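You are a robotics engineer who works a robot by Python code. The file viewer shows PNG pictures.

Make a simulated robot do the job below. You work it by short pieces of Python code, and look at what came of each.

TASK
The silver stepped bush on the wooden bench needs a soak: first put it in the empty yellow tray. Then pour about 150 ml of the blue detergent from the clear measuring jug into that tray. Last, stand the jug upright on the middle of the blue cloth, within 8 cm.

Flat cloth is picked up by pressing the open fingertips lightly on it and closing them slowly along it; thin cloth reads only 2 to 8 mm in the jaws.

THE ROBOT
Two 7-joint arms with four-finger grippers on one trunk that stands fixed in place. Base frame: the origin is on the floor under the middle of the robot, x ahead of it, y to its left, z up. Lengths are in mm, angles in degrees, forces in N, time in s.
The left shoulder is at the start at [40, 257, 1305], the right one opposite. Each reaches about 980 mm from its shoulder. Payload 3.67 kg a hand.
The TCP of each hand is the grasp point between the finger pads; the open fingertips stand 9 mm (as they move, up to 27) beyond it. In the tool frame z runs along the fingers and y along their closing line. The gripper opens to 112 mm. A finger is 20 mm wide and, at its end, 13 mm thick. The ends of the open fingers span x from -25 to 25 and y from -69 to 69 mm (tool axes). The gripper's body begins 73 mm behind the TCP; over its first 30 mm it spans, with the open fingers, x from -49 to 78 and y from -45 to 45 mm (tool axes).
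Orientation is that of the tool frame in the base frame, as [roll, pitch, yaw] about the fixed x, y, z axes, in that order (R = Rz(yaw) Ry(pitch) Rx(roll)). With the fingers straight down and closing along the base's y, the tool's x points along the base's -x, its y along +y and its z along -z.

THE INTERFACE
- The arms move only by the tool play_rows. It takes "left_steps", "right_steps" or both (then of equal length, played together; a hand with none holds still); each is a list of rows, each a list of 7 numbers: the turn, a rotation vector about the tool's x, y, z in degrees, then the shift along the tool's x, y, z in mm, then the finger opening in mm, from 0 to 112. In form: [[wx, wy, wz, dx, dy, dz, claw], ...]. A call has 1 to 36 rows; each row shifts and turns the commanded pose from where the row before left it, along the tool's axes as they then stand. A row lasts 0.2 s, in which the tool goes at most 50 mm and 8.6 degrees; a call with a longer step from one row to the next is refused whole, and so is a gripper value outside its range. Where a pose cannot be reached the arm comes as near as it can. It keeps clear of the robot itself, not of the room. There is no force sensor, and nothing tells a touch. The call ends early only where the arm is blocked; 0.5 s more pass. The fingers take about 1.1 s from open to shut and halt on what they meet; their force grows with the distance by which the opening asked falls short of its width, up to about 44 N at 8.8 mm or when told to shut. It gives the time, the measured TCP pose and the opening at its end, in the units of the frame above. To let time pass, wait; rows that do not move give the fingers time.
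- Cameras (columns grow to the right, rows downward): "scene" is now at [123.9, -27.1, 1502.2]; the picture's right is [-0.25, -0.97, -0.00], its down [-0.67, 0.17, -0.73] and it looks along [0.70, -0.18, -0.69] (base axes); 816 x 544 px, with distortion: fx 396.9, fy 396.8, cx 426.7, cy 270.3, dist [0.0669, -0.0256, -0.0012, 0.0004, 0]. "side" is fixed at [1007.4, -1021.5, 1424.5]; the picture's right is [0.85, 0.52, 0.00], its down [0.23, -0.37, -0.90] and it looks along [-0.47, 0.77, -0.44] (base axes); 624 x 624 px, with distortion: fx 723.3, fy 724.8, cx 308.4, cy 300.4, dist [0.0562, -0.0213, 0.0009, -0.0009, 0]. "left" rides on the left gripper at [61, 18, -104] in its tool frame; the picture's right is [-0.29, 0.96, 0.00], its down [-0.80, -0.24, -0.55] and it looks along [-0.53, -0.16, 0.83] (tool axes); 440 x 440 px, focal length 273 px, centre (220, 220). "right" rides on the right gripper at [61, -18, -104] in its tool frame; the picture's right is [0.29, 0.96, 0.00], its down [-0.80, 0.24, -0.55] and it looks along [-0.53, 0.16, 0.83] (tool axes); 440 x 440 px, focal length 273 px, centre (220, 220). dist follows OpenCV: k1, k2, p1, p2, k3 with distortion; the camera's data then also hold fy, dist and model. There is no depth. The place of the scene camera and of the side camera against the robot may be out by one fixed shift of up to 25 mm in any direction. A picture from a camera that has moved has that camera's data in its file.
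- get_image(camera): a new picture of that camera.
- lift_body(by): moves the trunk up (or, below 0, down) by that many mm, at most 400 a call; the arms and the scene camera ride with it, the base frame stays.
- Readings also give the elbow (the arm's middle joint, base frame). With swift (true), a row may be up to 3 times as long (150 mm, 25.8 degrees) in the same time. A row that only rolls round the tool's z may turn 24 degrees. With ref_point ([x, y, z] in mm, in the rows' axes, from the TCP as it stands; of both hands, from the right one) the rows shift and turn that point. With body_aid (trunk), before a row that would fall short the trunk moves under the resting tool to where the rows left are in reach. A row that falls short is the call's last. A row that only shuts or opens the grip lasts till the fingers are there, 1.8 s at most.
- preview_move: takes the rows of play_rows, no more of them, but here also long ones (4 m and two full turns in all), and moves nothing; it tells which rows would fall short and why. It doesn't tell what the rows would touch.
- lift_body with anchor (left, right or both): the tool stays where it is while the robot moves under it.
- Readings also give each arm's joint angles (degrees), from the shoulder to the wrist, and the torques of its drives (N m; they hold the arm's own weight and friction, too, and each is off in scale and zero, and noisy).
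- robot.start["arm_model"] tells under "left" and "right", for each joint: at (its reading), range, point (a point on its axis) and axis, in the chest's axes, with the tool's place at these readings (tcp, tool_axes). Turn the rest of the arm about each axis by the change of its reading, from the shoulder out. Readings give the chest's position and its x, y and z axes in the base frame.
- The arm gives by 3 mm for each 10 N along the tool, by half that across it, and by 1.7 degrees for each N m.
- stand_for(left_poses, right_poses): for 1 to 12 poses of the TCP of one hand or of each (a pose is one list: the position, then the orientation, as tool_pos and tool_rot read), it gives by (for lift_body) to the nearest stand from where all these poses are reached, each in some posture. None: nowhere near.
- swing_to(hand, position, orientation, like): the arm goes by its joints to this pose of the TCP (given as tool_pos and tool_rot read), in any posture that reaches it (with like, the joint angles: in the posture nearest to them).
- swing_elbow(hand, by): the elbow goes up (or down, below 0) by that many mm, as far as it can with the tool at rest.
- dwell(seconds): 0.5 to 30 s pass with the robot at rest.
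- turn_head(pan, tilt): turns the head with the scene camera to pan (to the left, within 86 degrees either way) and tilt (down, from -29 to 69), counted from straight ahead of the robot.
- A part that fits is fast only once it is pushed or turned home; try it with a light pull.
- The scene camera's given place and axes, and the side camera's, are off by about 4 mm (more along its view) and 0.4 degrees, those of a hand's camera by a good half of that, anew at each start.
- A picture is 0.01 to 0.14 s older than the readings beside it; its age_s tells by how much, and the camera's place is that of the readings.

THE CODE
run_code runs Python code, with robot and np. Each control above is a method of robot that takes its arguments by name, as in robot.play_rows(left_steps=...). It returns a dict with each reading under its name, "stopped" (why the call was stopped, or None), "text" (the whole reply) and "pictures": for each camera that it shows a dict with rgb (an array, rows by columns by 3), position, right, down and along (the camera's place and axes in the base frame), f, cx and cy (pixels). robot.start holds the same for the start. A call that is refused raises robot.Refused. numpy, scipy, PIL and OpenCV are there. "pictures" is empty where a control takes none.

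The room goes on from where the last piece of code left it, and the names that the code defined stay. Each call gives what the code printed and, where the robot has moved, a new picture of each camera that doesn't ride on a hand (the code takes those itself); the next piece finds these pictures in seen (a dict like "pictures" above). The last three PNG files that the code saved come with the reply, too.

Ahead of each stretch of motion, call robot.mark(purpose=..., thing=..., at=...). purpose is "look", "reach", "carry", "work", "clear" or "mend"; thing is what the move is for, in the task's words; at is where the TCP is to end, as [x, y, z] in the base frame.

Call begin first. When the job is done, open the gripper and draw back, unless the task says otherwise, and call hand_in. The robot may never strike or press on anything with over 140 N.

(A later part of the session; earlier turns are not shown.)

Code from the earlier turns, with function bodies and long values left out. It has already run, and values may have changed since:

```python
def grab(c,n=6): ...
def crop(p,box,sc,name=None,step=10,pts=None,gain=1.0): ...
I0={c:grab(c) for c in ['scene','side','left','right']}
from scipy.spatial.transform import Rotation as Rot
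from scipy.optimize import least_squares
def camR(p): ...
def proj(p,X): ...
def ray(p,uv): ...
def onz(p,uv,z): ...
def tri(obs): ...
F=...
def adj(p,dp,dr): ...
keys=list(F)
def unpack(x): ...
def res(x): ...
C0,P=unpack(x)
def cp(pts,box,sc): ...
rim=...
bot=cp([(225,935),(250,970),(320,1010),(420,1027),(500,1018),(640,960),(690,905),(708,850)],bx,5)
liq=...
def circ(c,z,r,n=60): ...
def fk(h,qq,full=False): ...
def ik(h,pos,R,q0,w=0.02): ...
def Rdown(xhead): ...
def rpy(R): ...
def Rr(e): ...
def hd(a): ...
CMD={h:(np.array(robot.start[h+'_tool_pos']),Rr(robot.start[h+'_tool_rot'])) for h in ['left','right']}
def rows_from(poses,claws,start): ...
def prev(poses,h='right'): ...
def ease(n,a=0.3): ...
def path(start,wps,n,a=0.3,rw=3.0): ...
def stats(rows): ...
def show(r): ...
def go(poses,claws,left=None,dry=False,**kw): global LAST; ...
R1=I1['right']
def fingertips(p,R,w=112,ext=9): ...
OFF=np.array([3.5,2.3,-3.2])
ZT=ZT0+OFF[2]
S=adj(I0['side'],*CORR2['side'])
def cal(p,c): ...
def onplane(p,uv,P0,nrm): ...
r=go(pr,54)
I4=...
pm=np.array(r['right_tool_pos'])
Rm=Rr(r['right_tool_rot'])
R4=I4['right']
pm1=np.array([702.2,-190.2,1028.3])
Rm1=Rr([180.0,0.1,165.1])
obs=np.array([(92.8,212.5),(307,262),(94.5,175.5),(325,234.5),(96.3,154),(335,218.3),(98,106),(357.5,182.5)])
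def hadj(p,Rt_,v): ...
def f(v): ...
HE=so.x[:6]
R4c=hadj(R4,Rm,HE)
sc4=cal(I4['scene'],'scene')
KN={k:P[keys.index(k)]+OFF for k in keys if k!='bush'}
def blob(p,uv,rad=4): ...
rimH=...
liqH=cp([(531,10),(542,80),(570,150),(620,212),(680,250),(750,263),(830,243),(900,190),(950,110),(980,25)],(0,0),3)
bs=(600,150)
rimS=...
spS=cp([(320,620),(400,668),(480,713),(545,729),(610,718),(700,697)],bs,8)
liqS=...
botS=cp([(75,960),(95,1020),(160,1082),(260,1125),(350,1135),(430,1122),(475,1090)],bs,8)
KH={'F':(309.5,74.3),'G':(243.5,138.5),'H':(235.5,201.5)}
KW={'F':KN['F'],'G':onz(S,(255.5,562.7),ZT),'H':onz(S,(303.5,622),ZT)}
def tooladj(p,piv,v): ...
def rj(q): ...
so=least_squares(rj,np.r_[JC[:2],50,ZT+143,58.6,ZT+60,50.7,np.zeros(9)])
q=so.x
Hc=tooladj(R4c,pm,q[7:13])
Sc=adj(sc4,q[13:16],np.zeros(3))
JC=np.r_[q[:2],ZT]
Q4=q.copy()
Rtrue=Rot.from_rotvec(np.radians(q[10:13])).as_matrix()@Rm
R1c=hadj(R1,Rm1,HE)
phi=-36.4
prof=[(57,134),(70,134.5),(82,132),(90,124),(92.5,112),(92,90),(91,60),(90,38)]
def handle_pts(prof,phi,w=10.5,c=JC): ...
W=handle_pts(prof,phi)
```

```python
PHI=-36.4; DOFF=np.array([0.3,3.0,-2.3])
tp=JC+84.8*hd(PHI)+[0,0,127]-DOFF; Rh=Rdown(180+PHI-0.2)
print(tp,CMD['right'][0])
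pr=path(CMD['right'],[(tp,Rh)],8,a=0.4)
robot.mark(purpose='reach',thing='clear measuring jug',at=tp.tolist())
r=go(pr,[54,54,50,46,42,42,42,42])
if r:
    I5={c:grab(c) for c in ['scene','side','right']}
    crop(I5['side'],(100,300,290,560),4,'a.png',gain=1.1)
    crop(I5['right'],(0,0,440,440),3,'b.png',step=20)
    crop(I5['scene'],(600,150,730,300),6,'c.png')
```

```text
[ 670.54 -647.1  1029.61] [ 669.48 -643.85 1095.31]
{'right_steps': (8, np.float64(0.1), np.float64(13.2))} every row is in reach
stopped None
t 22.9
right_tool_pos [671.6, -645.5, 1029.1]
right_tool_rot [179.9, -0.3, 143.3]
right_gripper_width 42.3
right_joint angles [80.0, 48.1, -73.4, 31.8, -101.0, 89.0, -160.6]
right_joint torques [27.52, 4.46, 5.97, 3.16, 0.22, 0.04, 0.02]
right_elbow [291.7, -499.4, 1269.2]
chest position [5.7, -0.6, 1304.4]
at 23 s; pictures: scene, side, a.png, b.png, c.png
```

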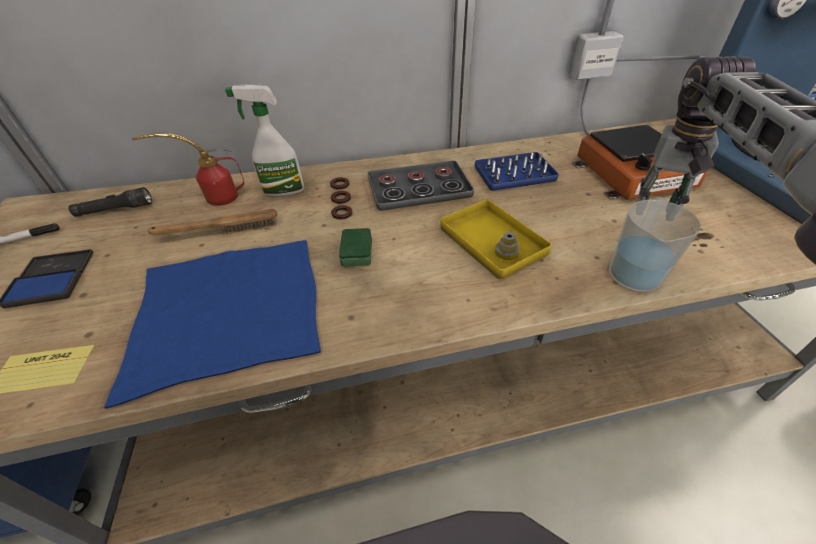

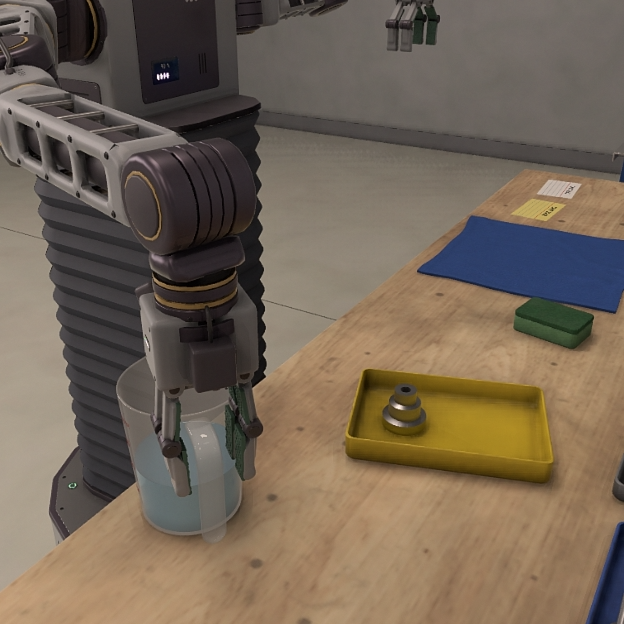

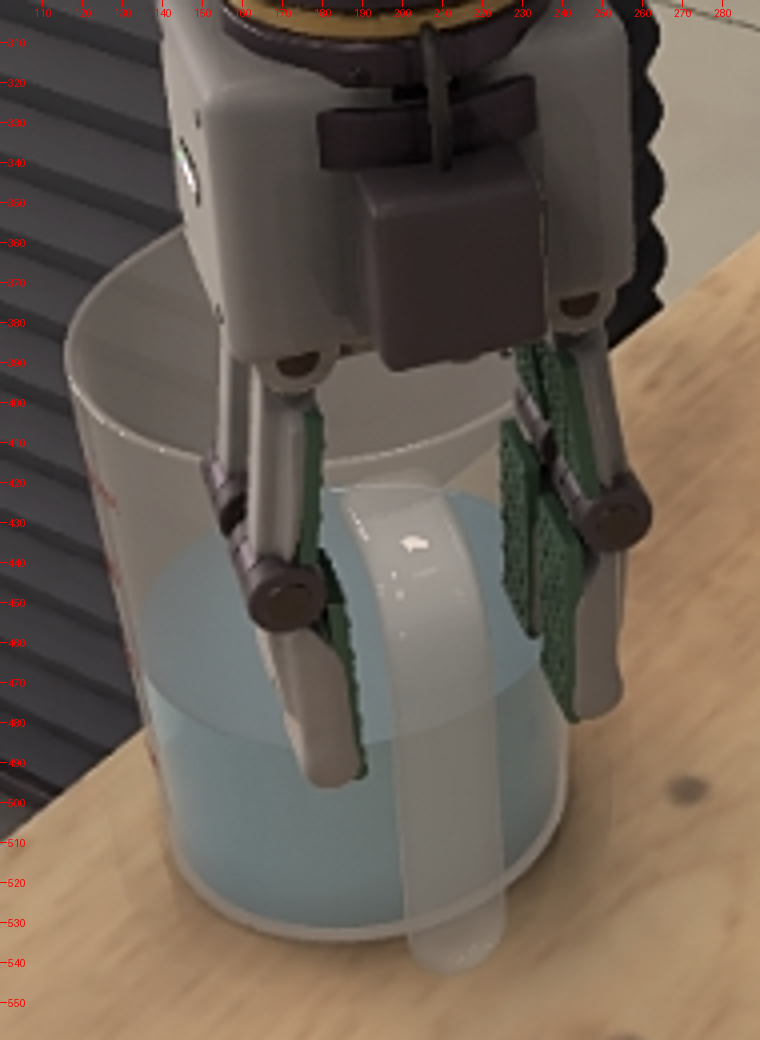

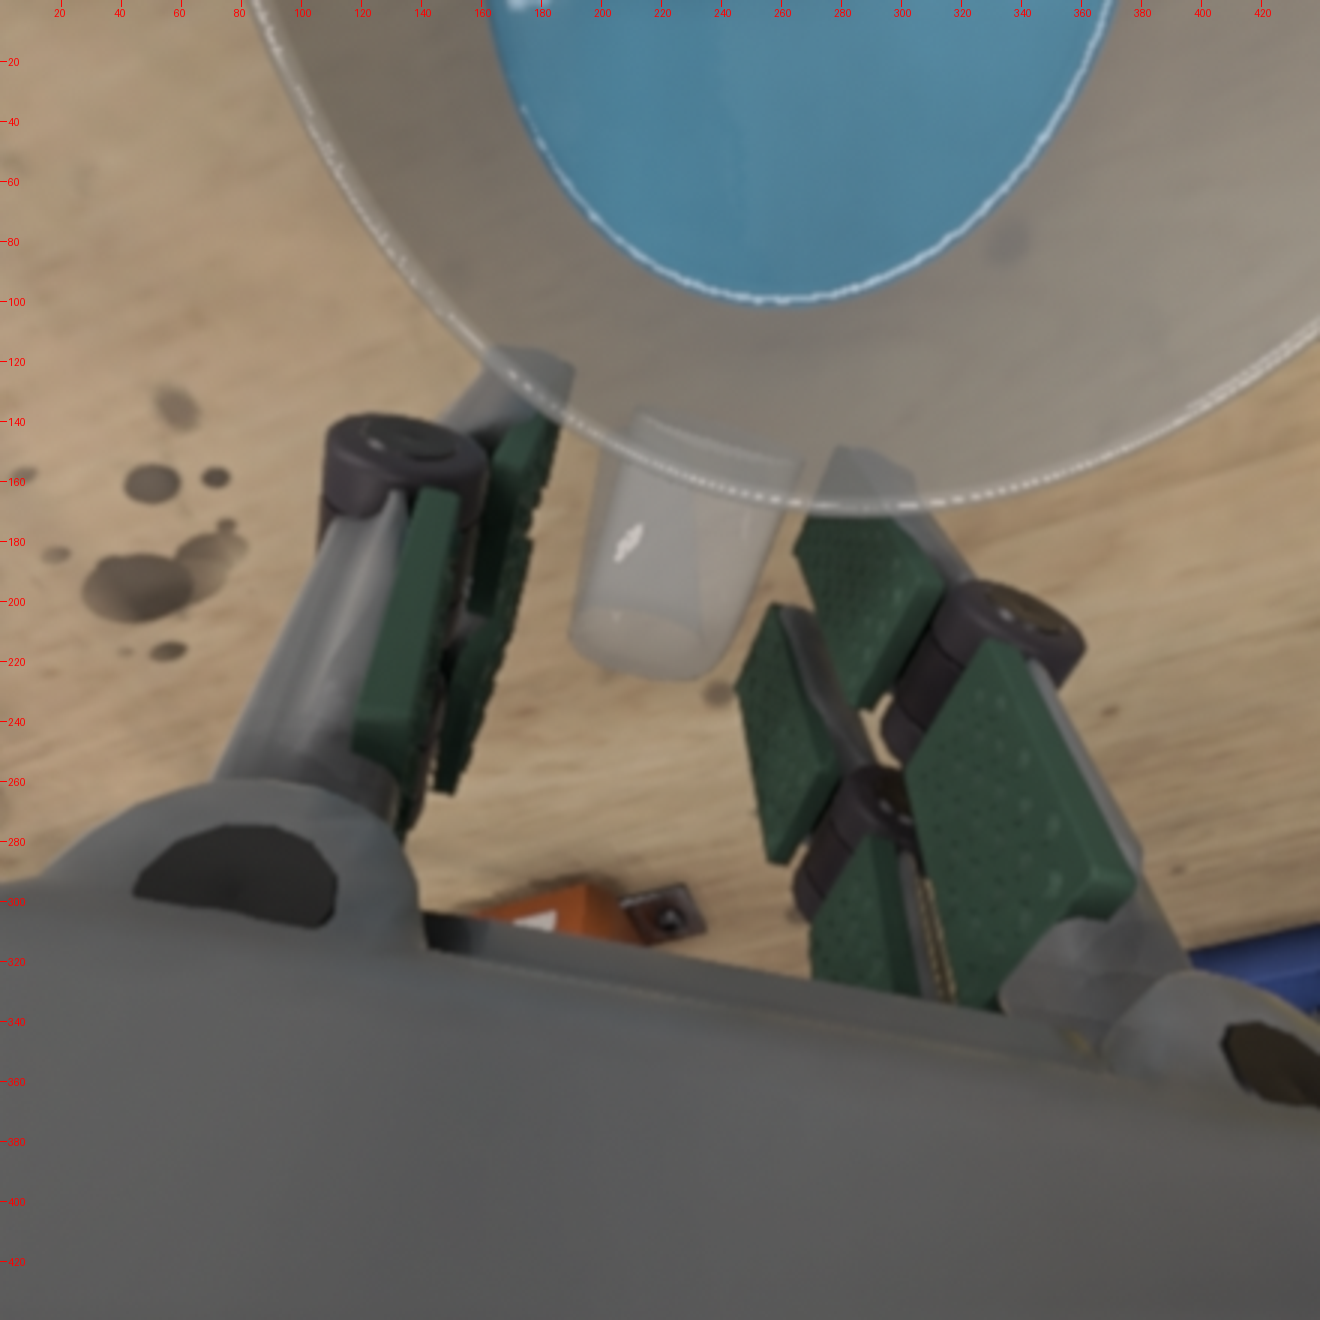

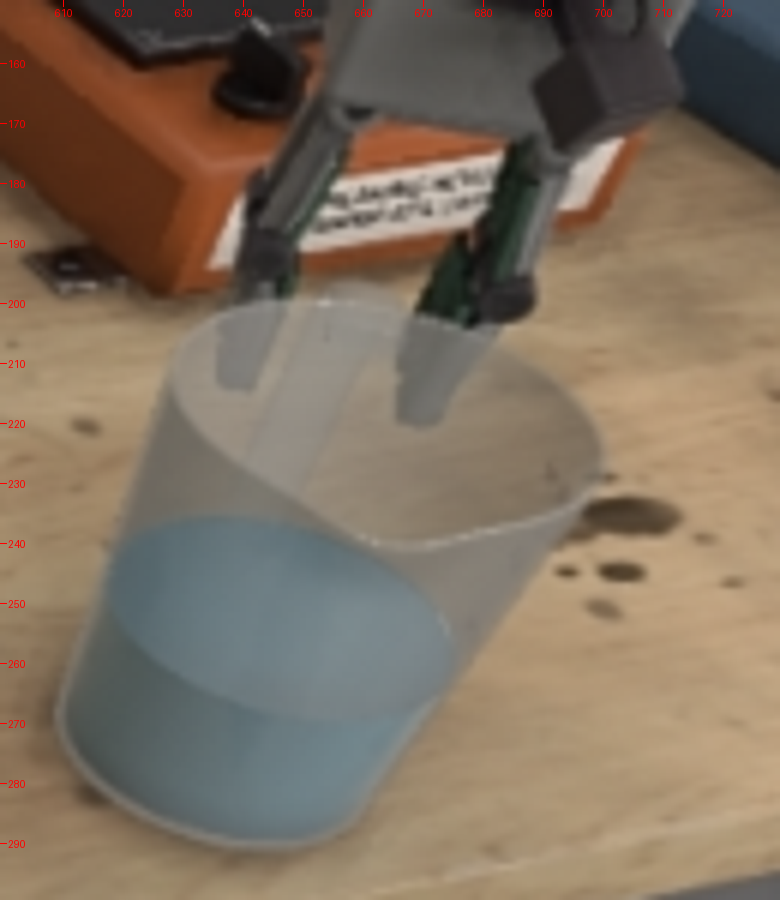

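```python
pm=np.array(r['right_tool_pos']);Rm=Rr(r['right_tool_rot'])
def toolcam(p,pm,Rm):
    q=hadj(p,Rm,HE); o=dict(q); o['position']=Rm.T@(q['position']-pm)
    for k in ['right','down','along']: o[k]=Rm.T@q[k]
    return o
TCAM=toolcam(I5['right'],pm,Rm); print(TCAM['position'],TCAM['along'])
rim5=cp([(258,5),(300,100),(350,200),(430,305),(515,381),(620,450),(720,490),(830,506),(950,499),(1060,471),(1180,420),(1310,330)],(0,0),3)
liq5=cp([(492,10),(520,100),(560,170),(600,222),(680,277),(780,300),(880,278),(970,222),(1050,135),(1110,10)],(0,0),3)
def f(v): return np.r_[[np.linalg.norm(onz(TCAM,uv,v[2])[:2]-v[:2])-58.3 for uv in rim5],[np.linalg.norm(onz(TCAM,uv,v[3])[:2]-v[4:6])-50.4 for uv in liq5]]
so=least_squares(f,[85,0,-17,65,85,0]); print(so.x,so.fun.round(1))
for uv,z in [((213,136),-7),((266.5,152),-7),((189.5,211),6),((238,221),6)]: print(onz(TCAM,uv,z))
```

```text
[  57.8   -19.   -102.35] [-0.53  0.16  0.83]
[ 84.14  -3.49 -14.29  66.19  84.52  -3.68] [-0.2 -0.2  0.4  0.3 -0.1 -0.1  0.1 -0.1 -0.2 -0.1  0.3 -0.   0.1  0.  -0.3  0.1 -0.   0.2 -0.1 -0.2  0.3 -0.1]
[ 29.79 -13.29  -7.  ]
[29.82  6.72 -7.  ]
[-10.79 -13.44   6.  ]
[-9.57 10.05  6.  ]
at 23 s; pictures: none, as the robot has not moved
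```

```python
p0,R0=CMD['right']; tp=p0+R0@np.array([-0.6,-2.6,0.5])
robot.mark(purpose='reach',thing='clear measuring jug',at=tp.tolist())
r=go([(p0+(tp-p0)*0.7,R0),(tp,R0),(tp,R0),(tp,R0),(tp,R0)],[38,32,26,18,0])
I6={c:grab(c) for c in ['scene','side','right']}
crop(I6['side'],(100,300,290,560),4,'a.png',gain=1.1)
crop(I6['right'],(0,0,440,440),3,'b.png',step=20)
```

```text
{'right_steps': (5, np.float64(0.0), np.float64(1.9))} every row is in reach
stopped None
t 25.1
right_tool_pos [671.8, -648.8, 1028.5]
right_tool_rot [179.9, 0.1, 143.2]
right_gripper_width 22.1
right_joint angles [79.8, 48.5, -73.4, 32.0, -101.0, 88.7, -160.6]
right_joint torques [26.71, 4.6, 5.28, 2.1, -0.08, 0.0, -0.07]
right_elbow [294.9, -500.1, 1265.9]
chest position [5.2, -0.3, 1304.4]
at 25 s; pictures: scene, side, a.png, b.png
```

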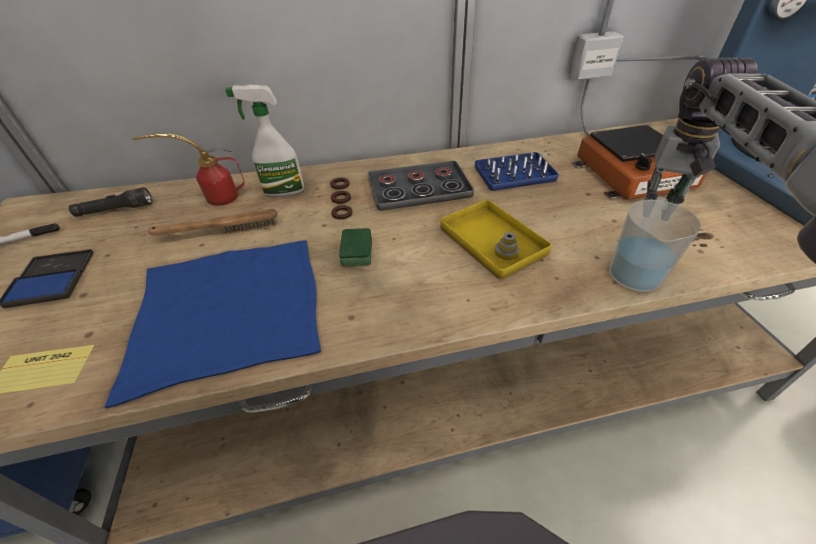

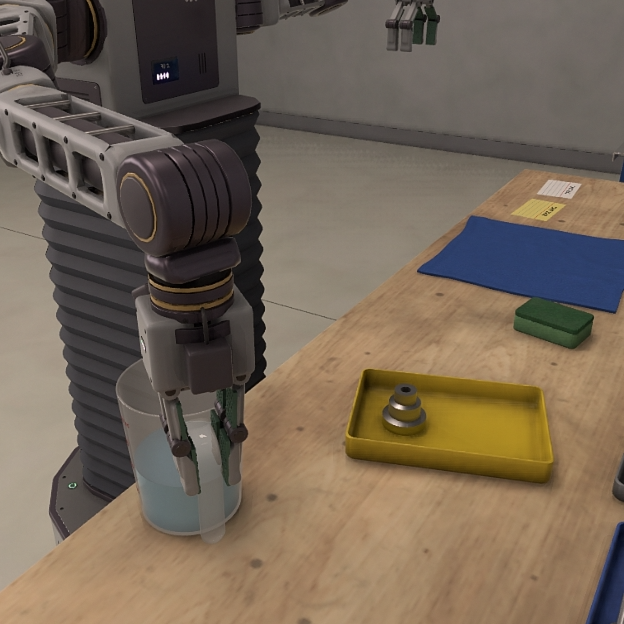

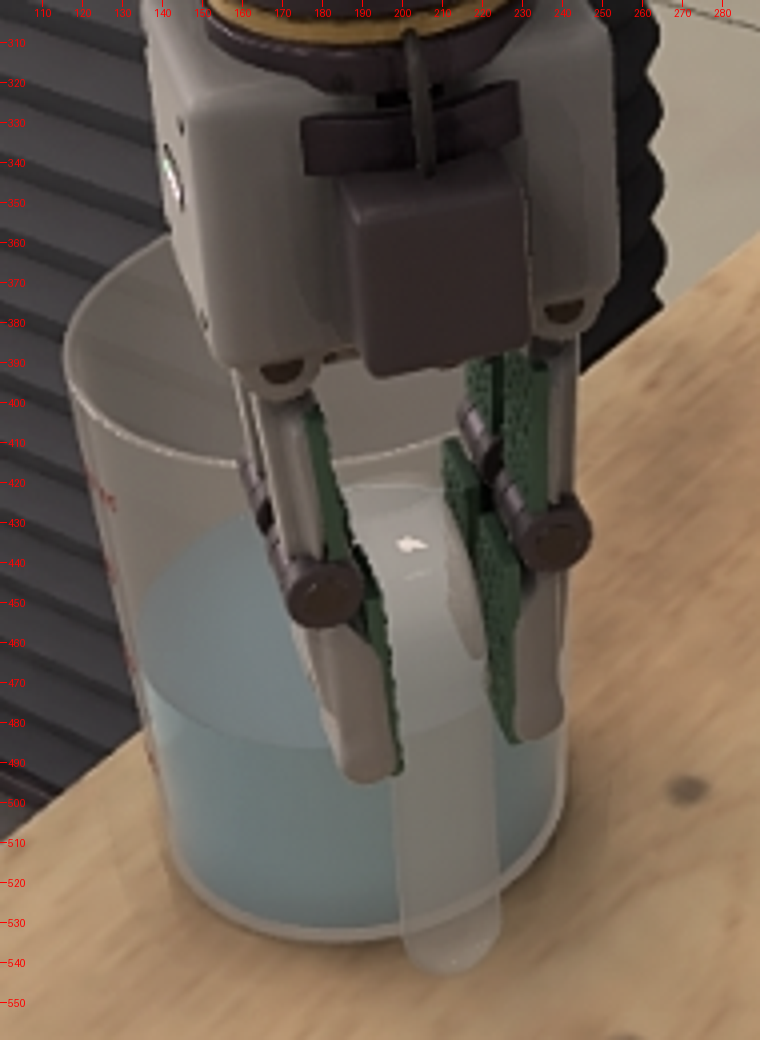

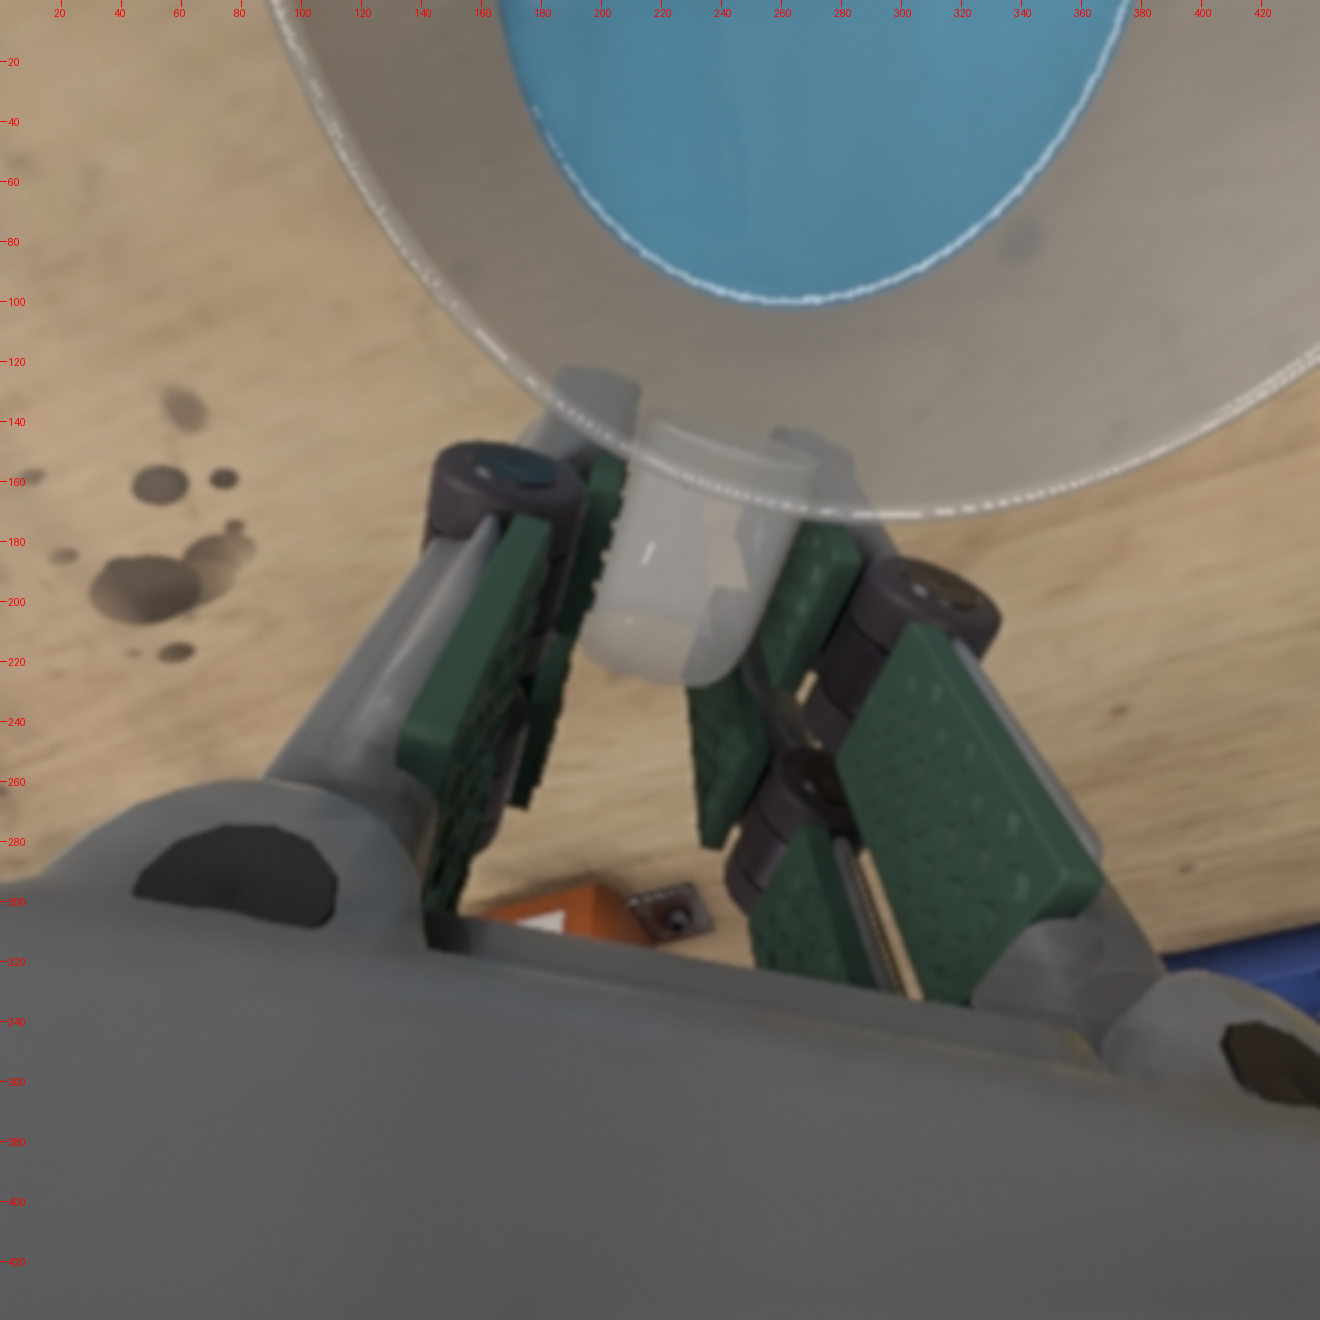

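```python
from scipy.ndimage import map_coordinates, gaussian_filter
def ridge(p,pred,nrm,hw=7,mode='bright'):
    g=gaussian_filter(p['rgb'].astype(float).mean(2),0.6); out=[]
    t=np.linspace(-hw,hw,int(hw*8)+1)
    for uv,nn in zip(pred,nrm):
        if not(3<uv[0]<g.shape[1]-4 and 3<uv[1]<g.shape[0]-4): continue
        tt=np.array([-nn[1],nn[0]])
        v=np.mean([map_coordinates(g,[uv[1]+t*nn[1]+k*tt[1],uv[0]+t*nn[0]+k*tt[0]],order=1,mode='nearest') for k in (-2,-1,0,1,2)],0)
        s=v[10:-10]-np.maximum(v[:-20],v[20:]); i=np.argmax(s)
        if s[i]>4: out.append(uv+t[10+i]*nn)
    return np.array(out)
def curve_n(p,W):
    uv=proj(p,W); d=np.gradient(uv,axis=0); d/=np.linalg.norm(d,axis=1)[:,None]; return uv,np.c_[d[:,1],-d[:,0]]
def arc(c,z,r,a0=90,a1=270,n=90):
    t=np.radians(np.linspace(a0,a1,n)); return np.c_[c[0]+r*np.cos(t),c[1]+r*np.sin(t),np.full(n,z)]
def jugT(v): # pose of the jug (rim centre) in the tool frame
    return np.array(v[:3]),Rot.from_rotvec(np.radians([v[3],v[4],0])).as_matrix()
def fit_upright(img,c0=(84.5,-1),zr=-15,zl=66,rl=50.4):
    rp=ridge(img,*curve_n(TCAM,arc(c0,zr,58.3)),hw=12); lp=ridge(img,*curve_n(TCAM,arc(c0,zl,rl)),hw=10)
    f=lambda v: np.r_[[np.linalg.norm(onz(TCAM,uv,v[2])[:2]-v[:2])-58.3 for uv in rp],[np.linalg.norm(onz(TCAM,uv,v[3])[:2]-v[4:6])-rl for uv in lp]]
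    so=least_squares(f,[*c0,zr,zl,*c0],loss='soft_l1',f_scale=.2); return so.x,len(rp),len(lp),np.median(np.abs(so.fun)),rp,lp
u6=fit_upright(I6['right']); print(u6[:4])
G0=(np.array(r['right_tool_pos']),Rr(r['right_tool_rot'])); GC=CMD['right']
p0,R0=CMD['right']; tp=p0+np.array([-3,8,48.])
robot.mark(purpose='carry',thing='clear measuring jug',at=tp.tolist())
r=go(path(CMD['right'],[(p0+[0,0,15],R0),(tp,R0)],7,a=0.45),0)
I7={c:grab(c) for c in ['scene','side','right']}
u7=fit_upright(I7['right']); print(u7[:4])
crop(I7['side'],(100,260,290,560),4,'a.png',gain=1.1)
crop(I7['right'],(0,0,440,440),3,'b.png',step=20,pts=np.vstack([u6[4],u6[5]]))
```

```text
(array([ 84.94,  -1.29, -16.15,  67.42,  84.68,  -1.27]), 61, 69, np.float64(0.07291280962389735))
{'right_steps': (7, np.float64(0.0), np.float64(12.1))} every row is in reach
stopped None
t 26.7
right_tool_pos [666.6, -642.3, 1076.3]
right_tool_rot [179.9, 0.3, 143.2]
right_gripper_width 22.1
right_joint angles [83.0, 51.8, -73.3, 38.8, -101.4, 93.0, -157.3]
right_joint torques [30.49, 2.82, 8.17, 3.14, 0.16, 0.29, -0.07]
right_elbow [281.8, -513.5, 1282.5]
chest position [6.0, -1.1, 1304.4]
(array([ 110.05,  -44.86, -102.35, -102.35,   69.61,  -67.99]), 8, 10, np.float64(2.842170943040401e-14))
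at 27 s; pictures: scene, side, a.png, b.png
```

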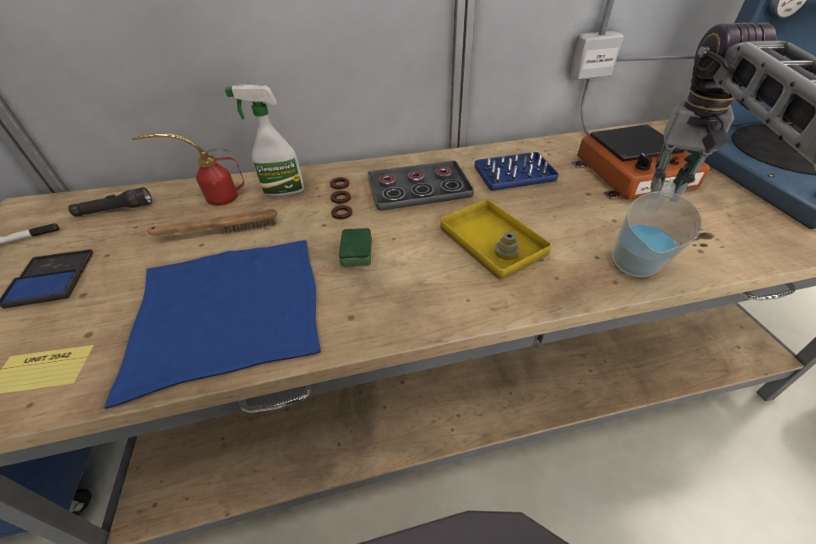

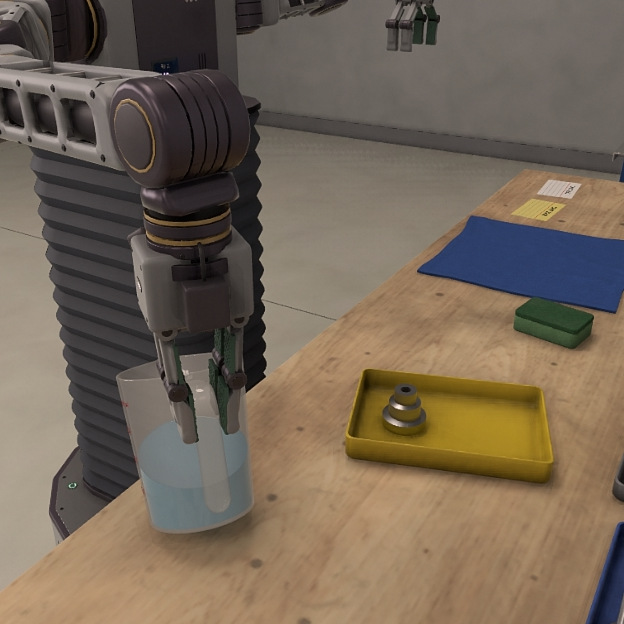

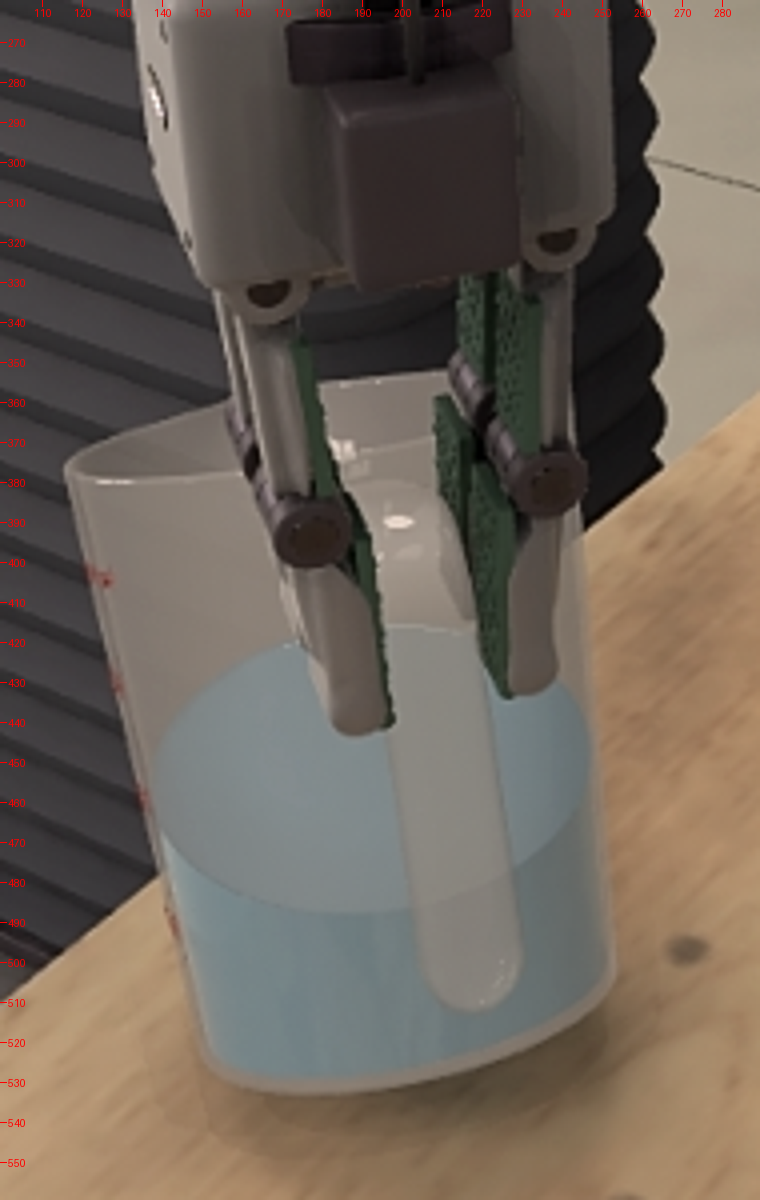

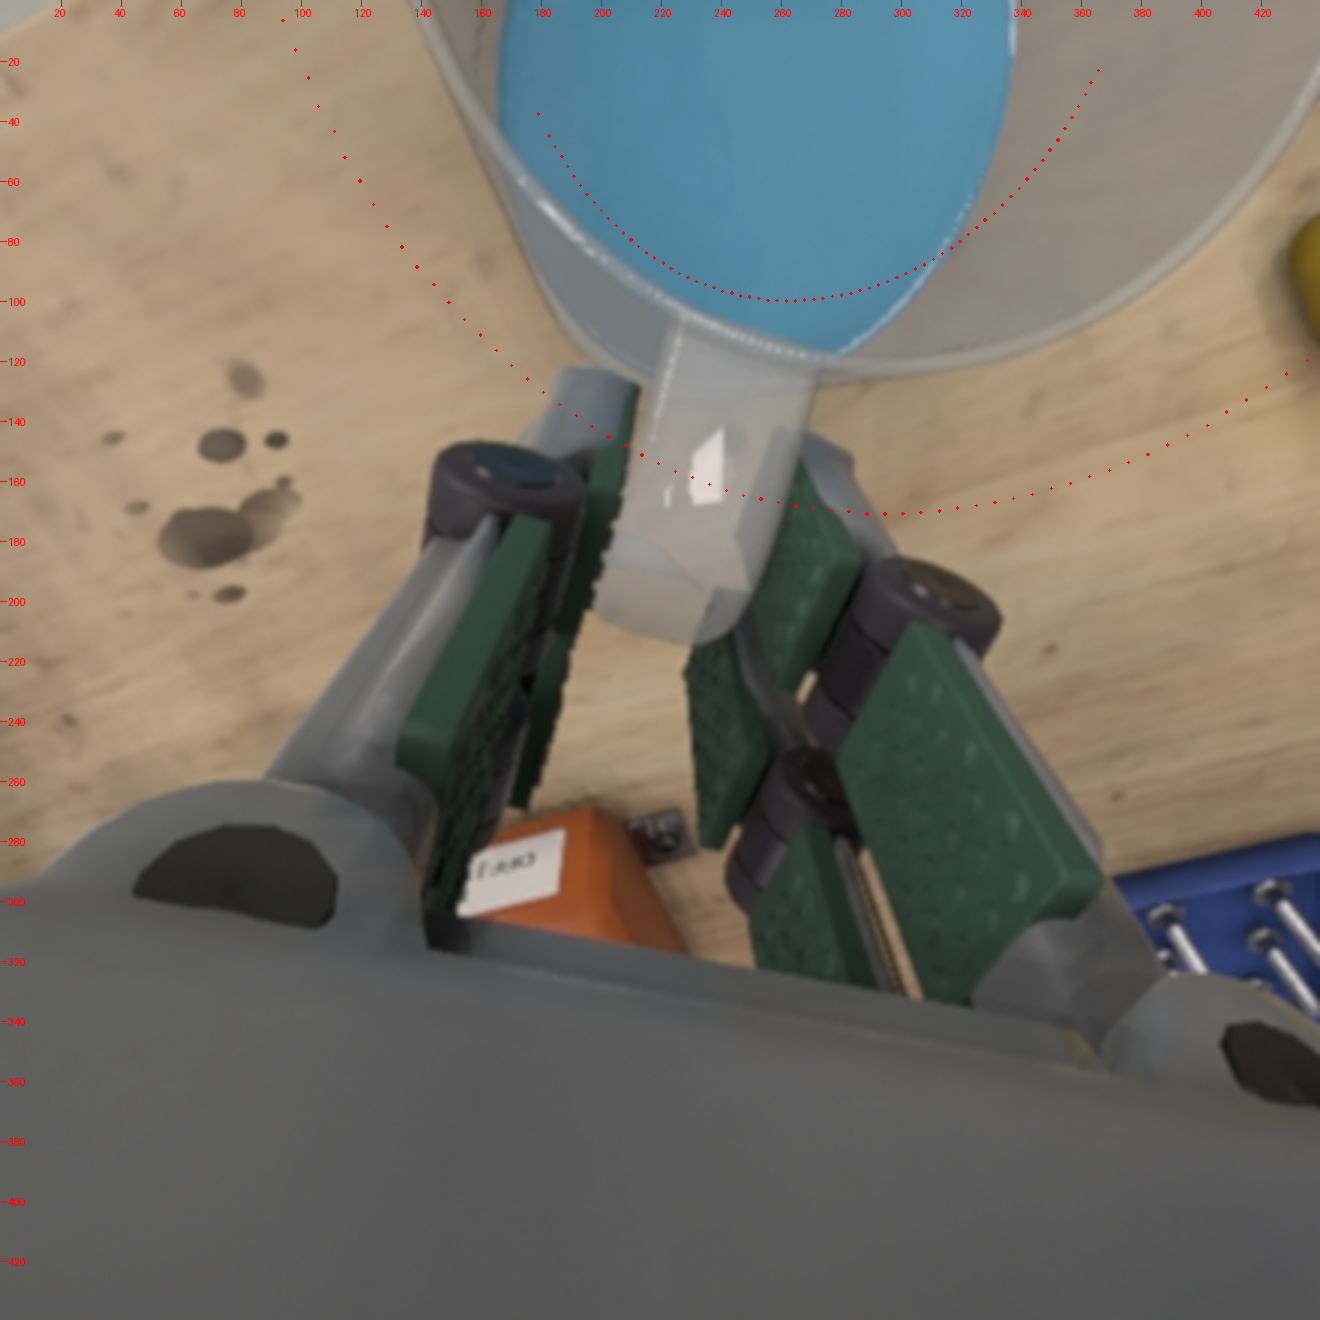

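```python
pm=np.array(r['right_tool_pos']);Rm=Rr(r['right_tool_rot'])
def jug_wire(n=72):
    t=np.linspace(0,2*np.pi,n,endpoint=False); ta=np.degrees((t+np.pi)%(2*np.pi)-np.pi)
    rr=58.3+11.3*np.exp(-(ta/13.)**2)
    rim_=np.c_[rr*np.cos(t),rr*np.sin(t),np.full(n,144.)]; b=np.c_[49.6*np.cos(t),49.6*np.sin(t),np.full(n,1.)]
    return rim_,b,handle_pts(prof,180,c=np.zeros(3))
def Rjug(head,tilt,roll=0): return Rot.from_euler('ZYX',[head,tilt,roll],degrees=True).as_matrix()
def dist_curve(cam,W,pts):
    uv=proj(cam,W); a=uv; b=np.roll(uv,-1,0); out=[]
    for p_ in pts:
        d=b-a; t=np.clip(((p_-a)*d).sum(1)/(d*d).sum(1),0,1); e=p_-(a+t[:,None]*d); i=np.argmin((e*e).sum(1))
        out.append(np.linalg.norm(e[i])*np.sign(d[i,0]*e[i,1]-d[i,1]*e[i,0]))
    return np.array(out)
rimW,botW,hW=jug_wire(180)
crop(I7['scene'],(600,150,730,300),8,'c.png')
b7=(100,260)
srim=cp([(66,470),(100,481),(160,481),(230,475),(120,442),(200,415),(340,382),(420,373)],b7,4)
sbot=cp([(205,1055),(240,1086),(320,1096),(420,1086),(520,1055),(590,1018),(615,985)],b7,4)
hrim=cp([(415,10),(470,105),(545,205),(620,270),(720,330),(830,360),(950,361),(1050,335),(1150,280),(1250,180),(1310,85)],(0,0),3)
H7=hadj(I7['right'],Rm,HE); H7['position']=H7['position']+DOFF
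def f(v):
    R=Rjug(*v[3:6]); T=lambda W:W@R.T+v[:3]
    return np.r_[dist_curve(S,T(rimW),srim),dist_curve(S,T(botW),sbot),dist_curve(H7,T(rimW),hrim)/2]
so=least_squares(f,[630,-615,ZT+18,143,20,0],loss='soft_l1'); v=so.x; print(v,v[2]-ZT,so.fun.round(1))
R=Rjug(*v[3:6]); W=np.vstack([rimW[::3],botW[::3],hW])@R.T+v[:3]; print('lowest',W[:,2].min()-ZT, W[np.argmin(W[:,2])])
print('handle in tool',((np.c_[-np.array(prof)[:,0],np.zeros(8),np.array(prof)[:,1]]@R.T+v[:3]-pm-DOFF)@Rm).round(1))
crop(I7['side'],(100,260,290,560),4,'a.png',gain=1.1,pts=proj(S,W))
crop(I7['right'],(0,0,440,440),3,'b.png',step=20,pts=proj(H7,W))
crop(I7['scene'],(600,150,730,300),8,'c.png',pts=proj(adj(cal(I7['scene'],'scene'),Q4[13:16],np.zeros(3)),W))
```

```text
[ 637.16 -617.16  919.01  135.02   22.59   -3.4 ] 18.706454411518962 [-0.1 -0.5 -0.4 -0.2 -0.7  0.   0.   0.6 -0.3 -1.  -0.5  0.2  0.2  0.7 -0.2 -0.2 -0.6  0.   0.   0.5  0.3  0.3  0.2 -0.2 -1.5 -2.7]
lowest 0.3946238365948602 [ 601.06 -588.48  900.7 ]
handle in tool [[ 37.   -8.2   9.4]
 [ 25.3  -9.9   4. ]
 [ 13.4 -11.4   1.7]
 [  3.  -12.4   6.1]
 [ -3.9 -12.7  16.2]
 [-11.9 -12.6  36.7]
 [-22.5 -12.4  64.8]
 [-30.  -12.2  85.5]]
at 27 s; pictures: a.png, b.png, c.png
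```

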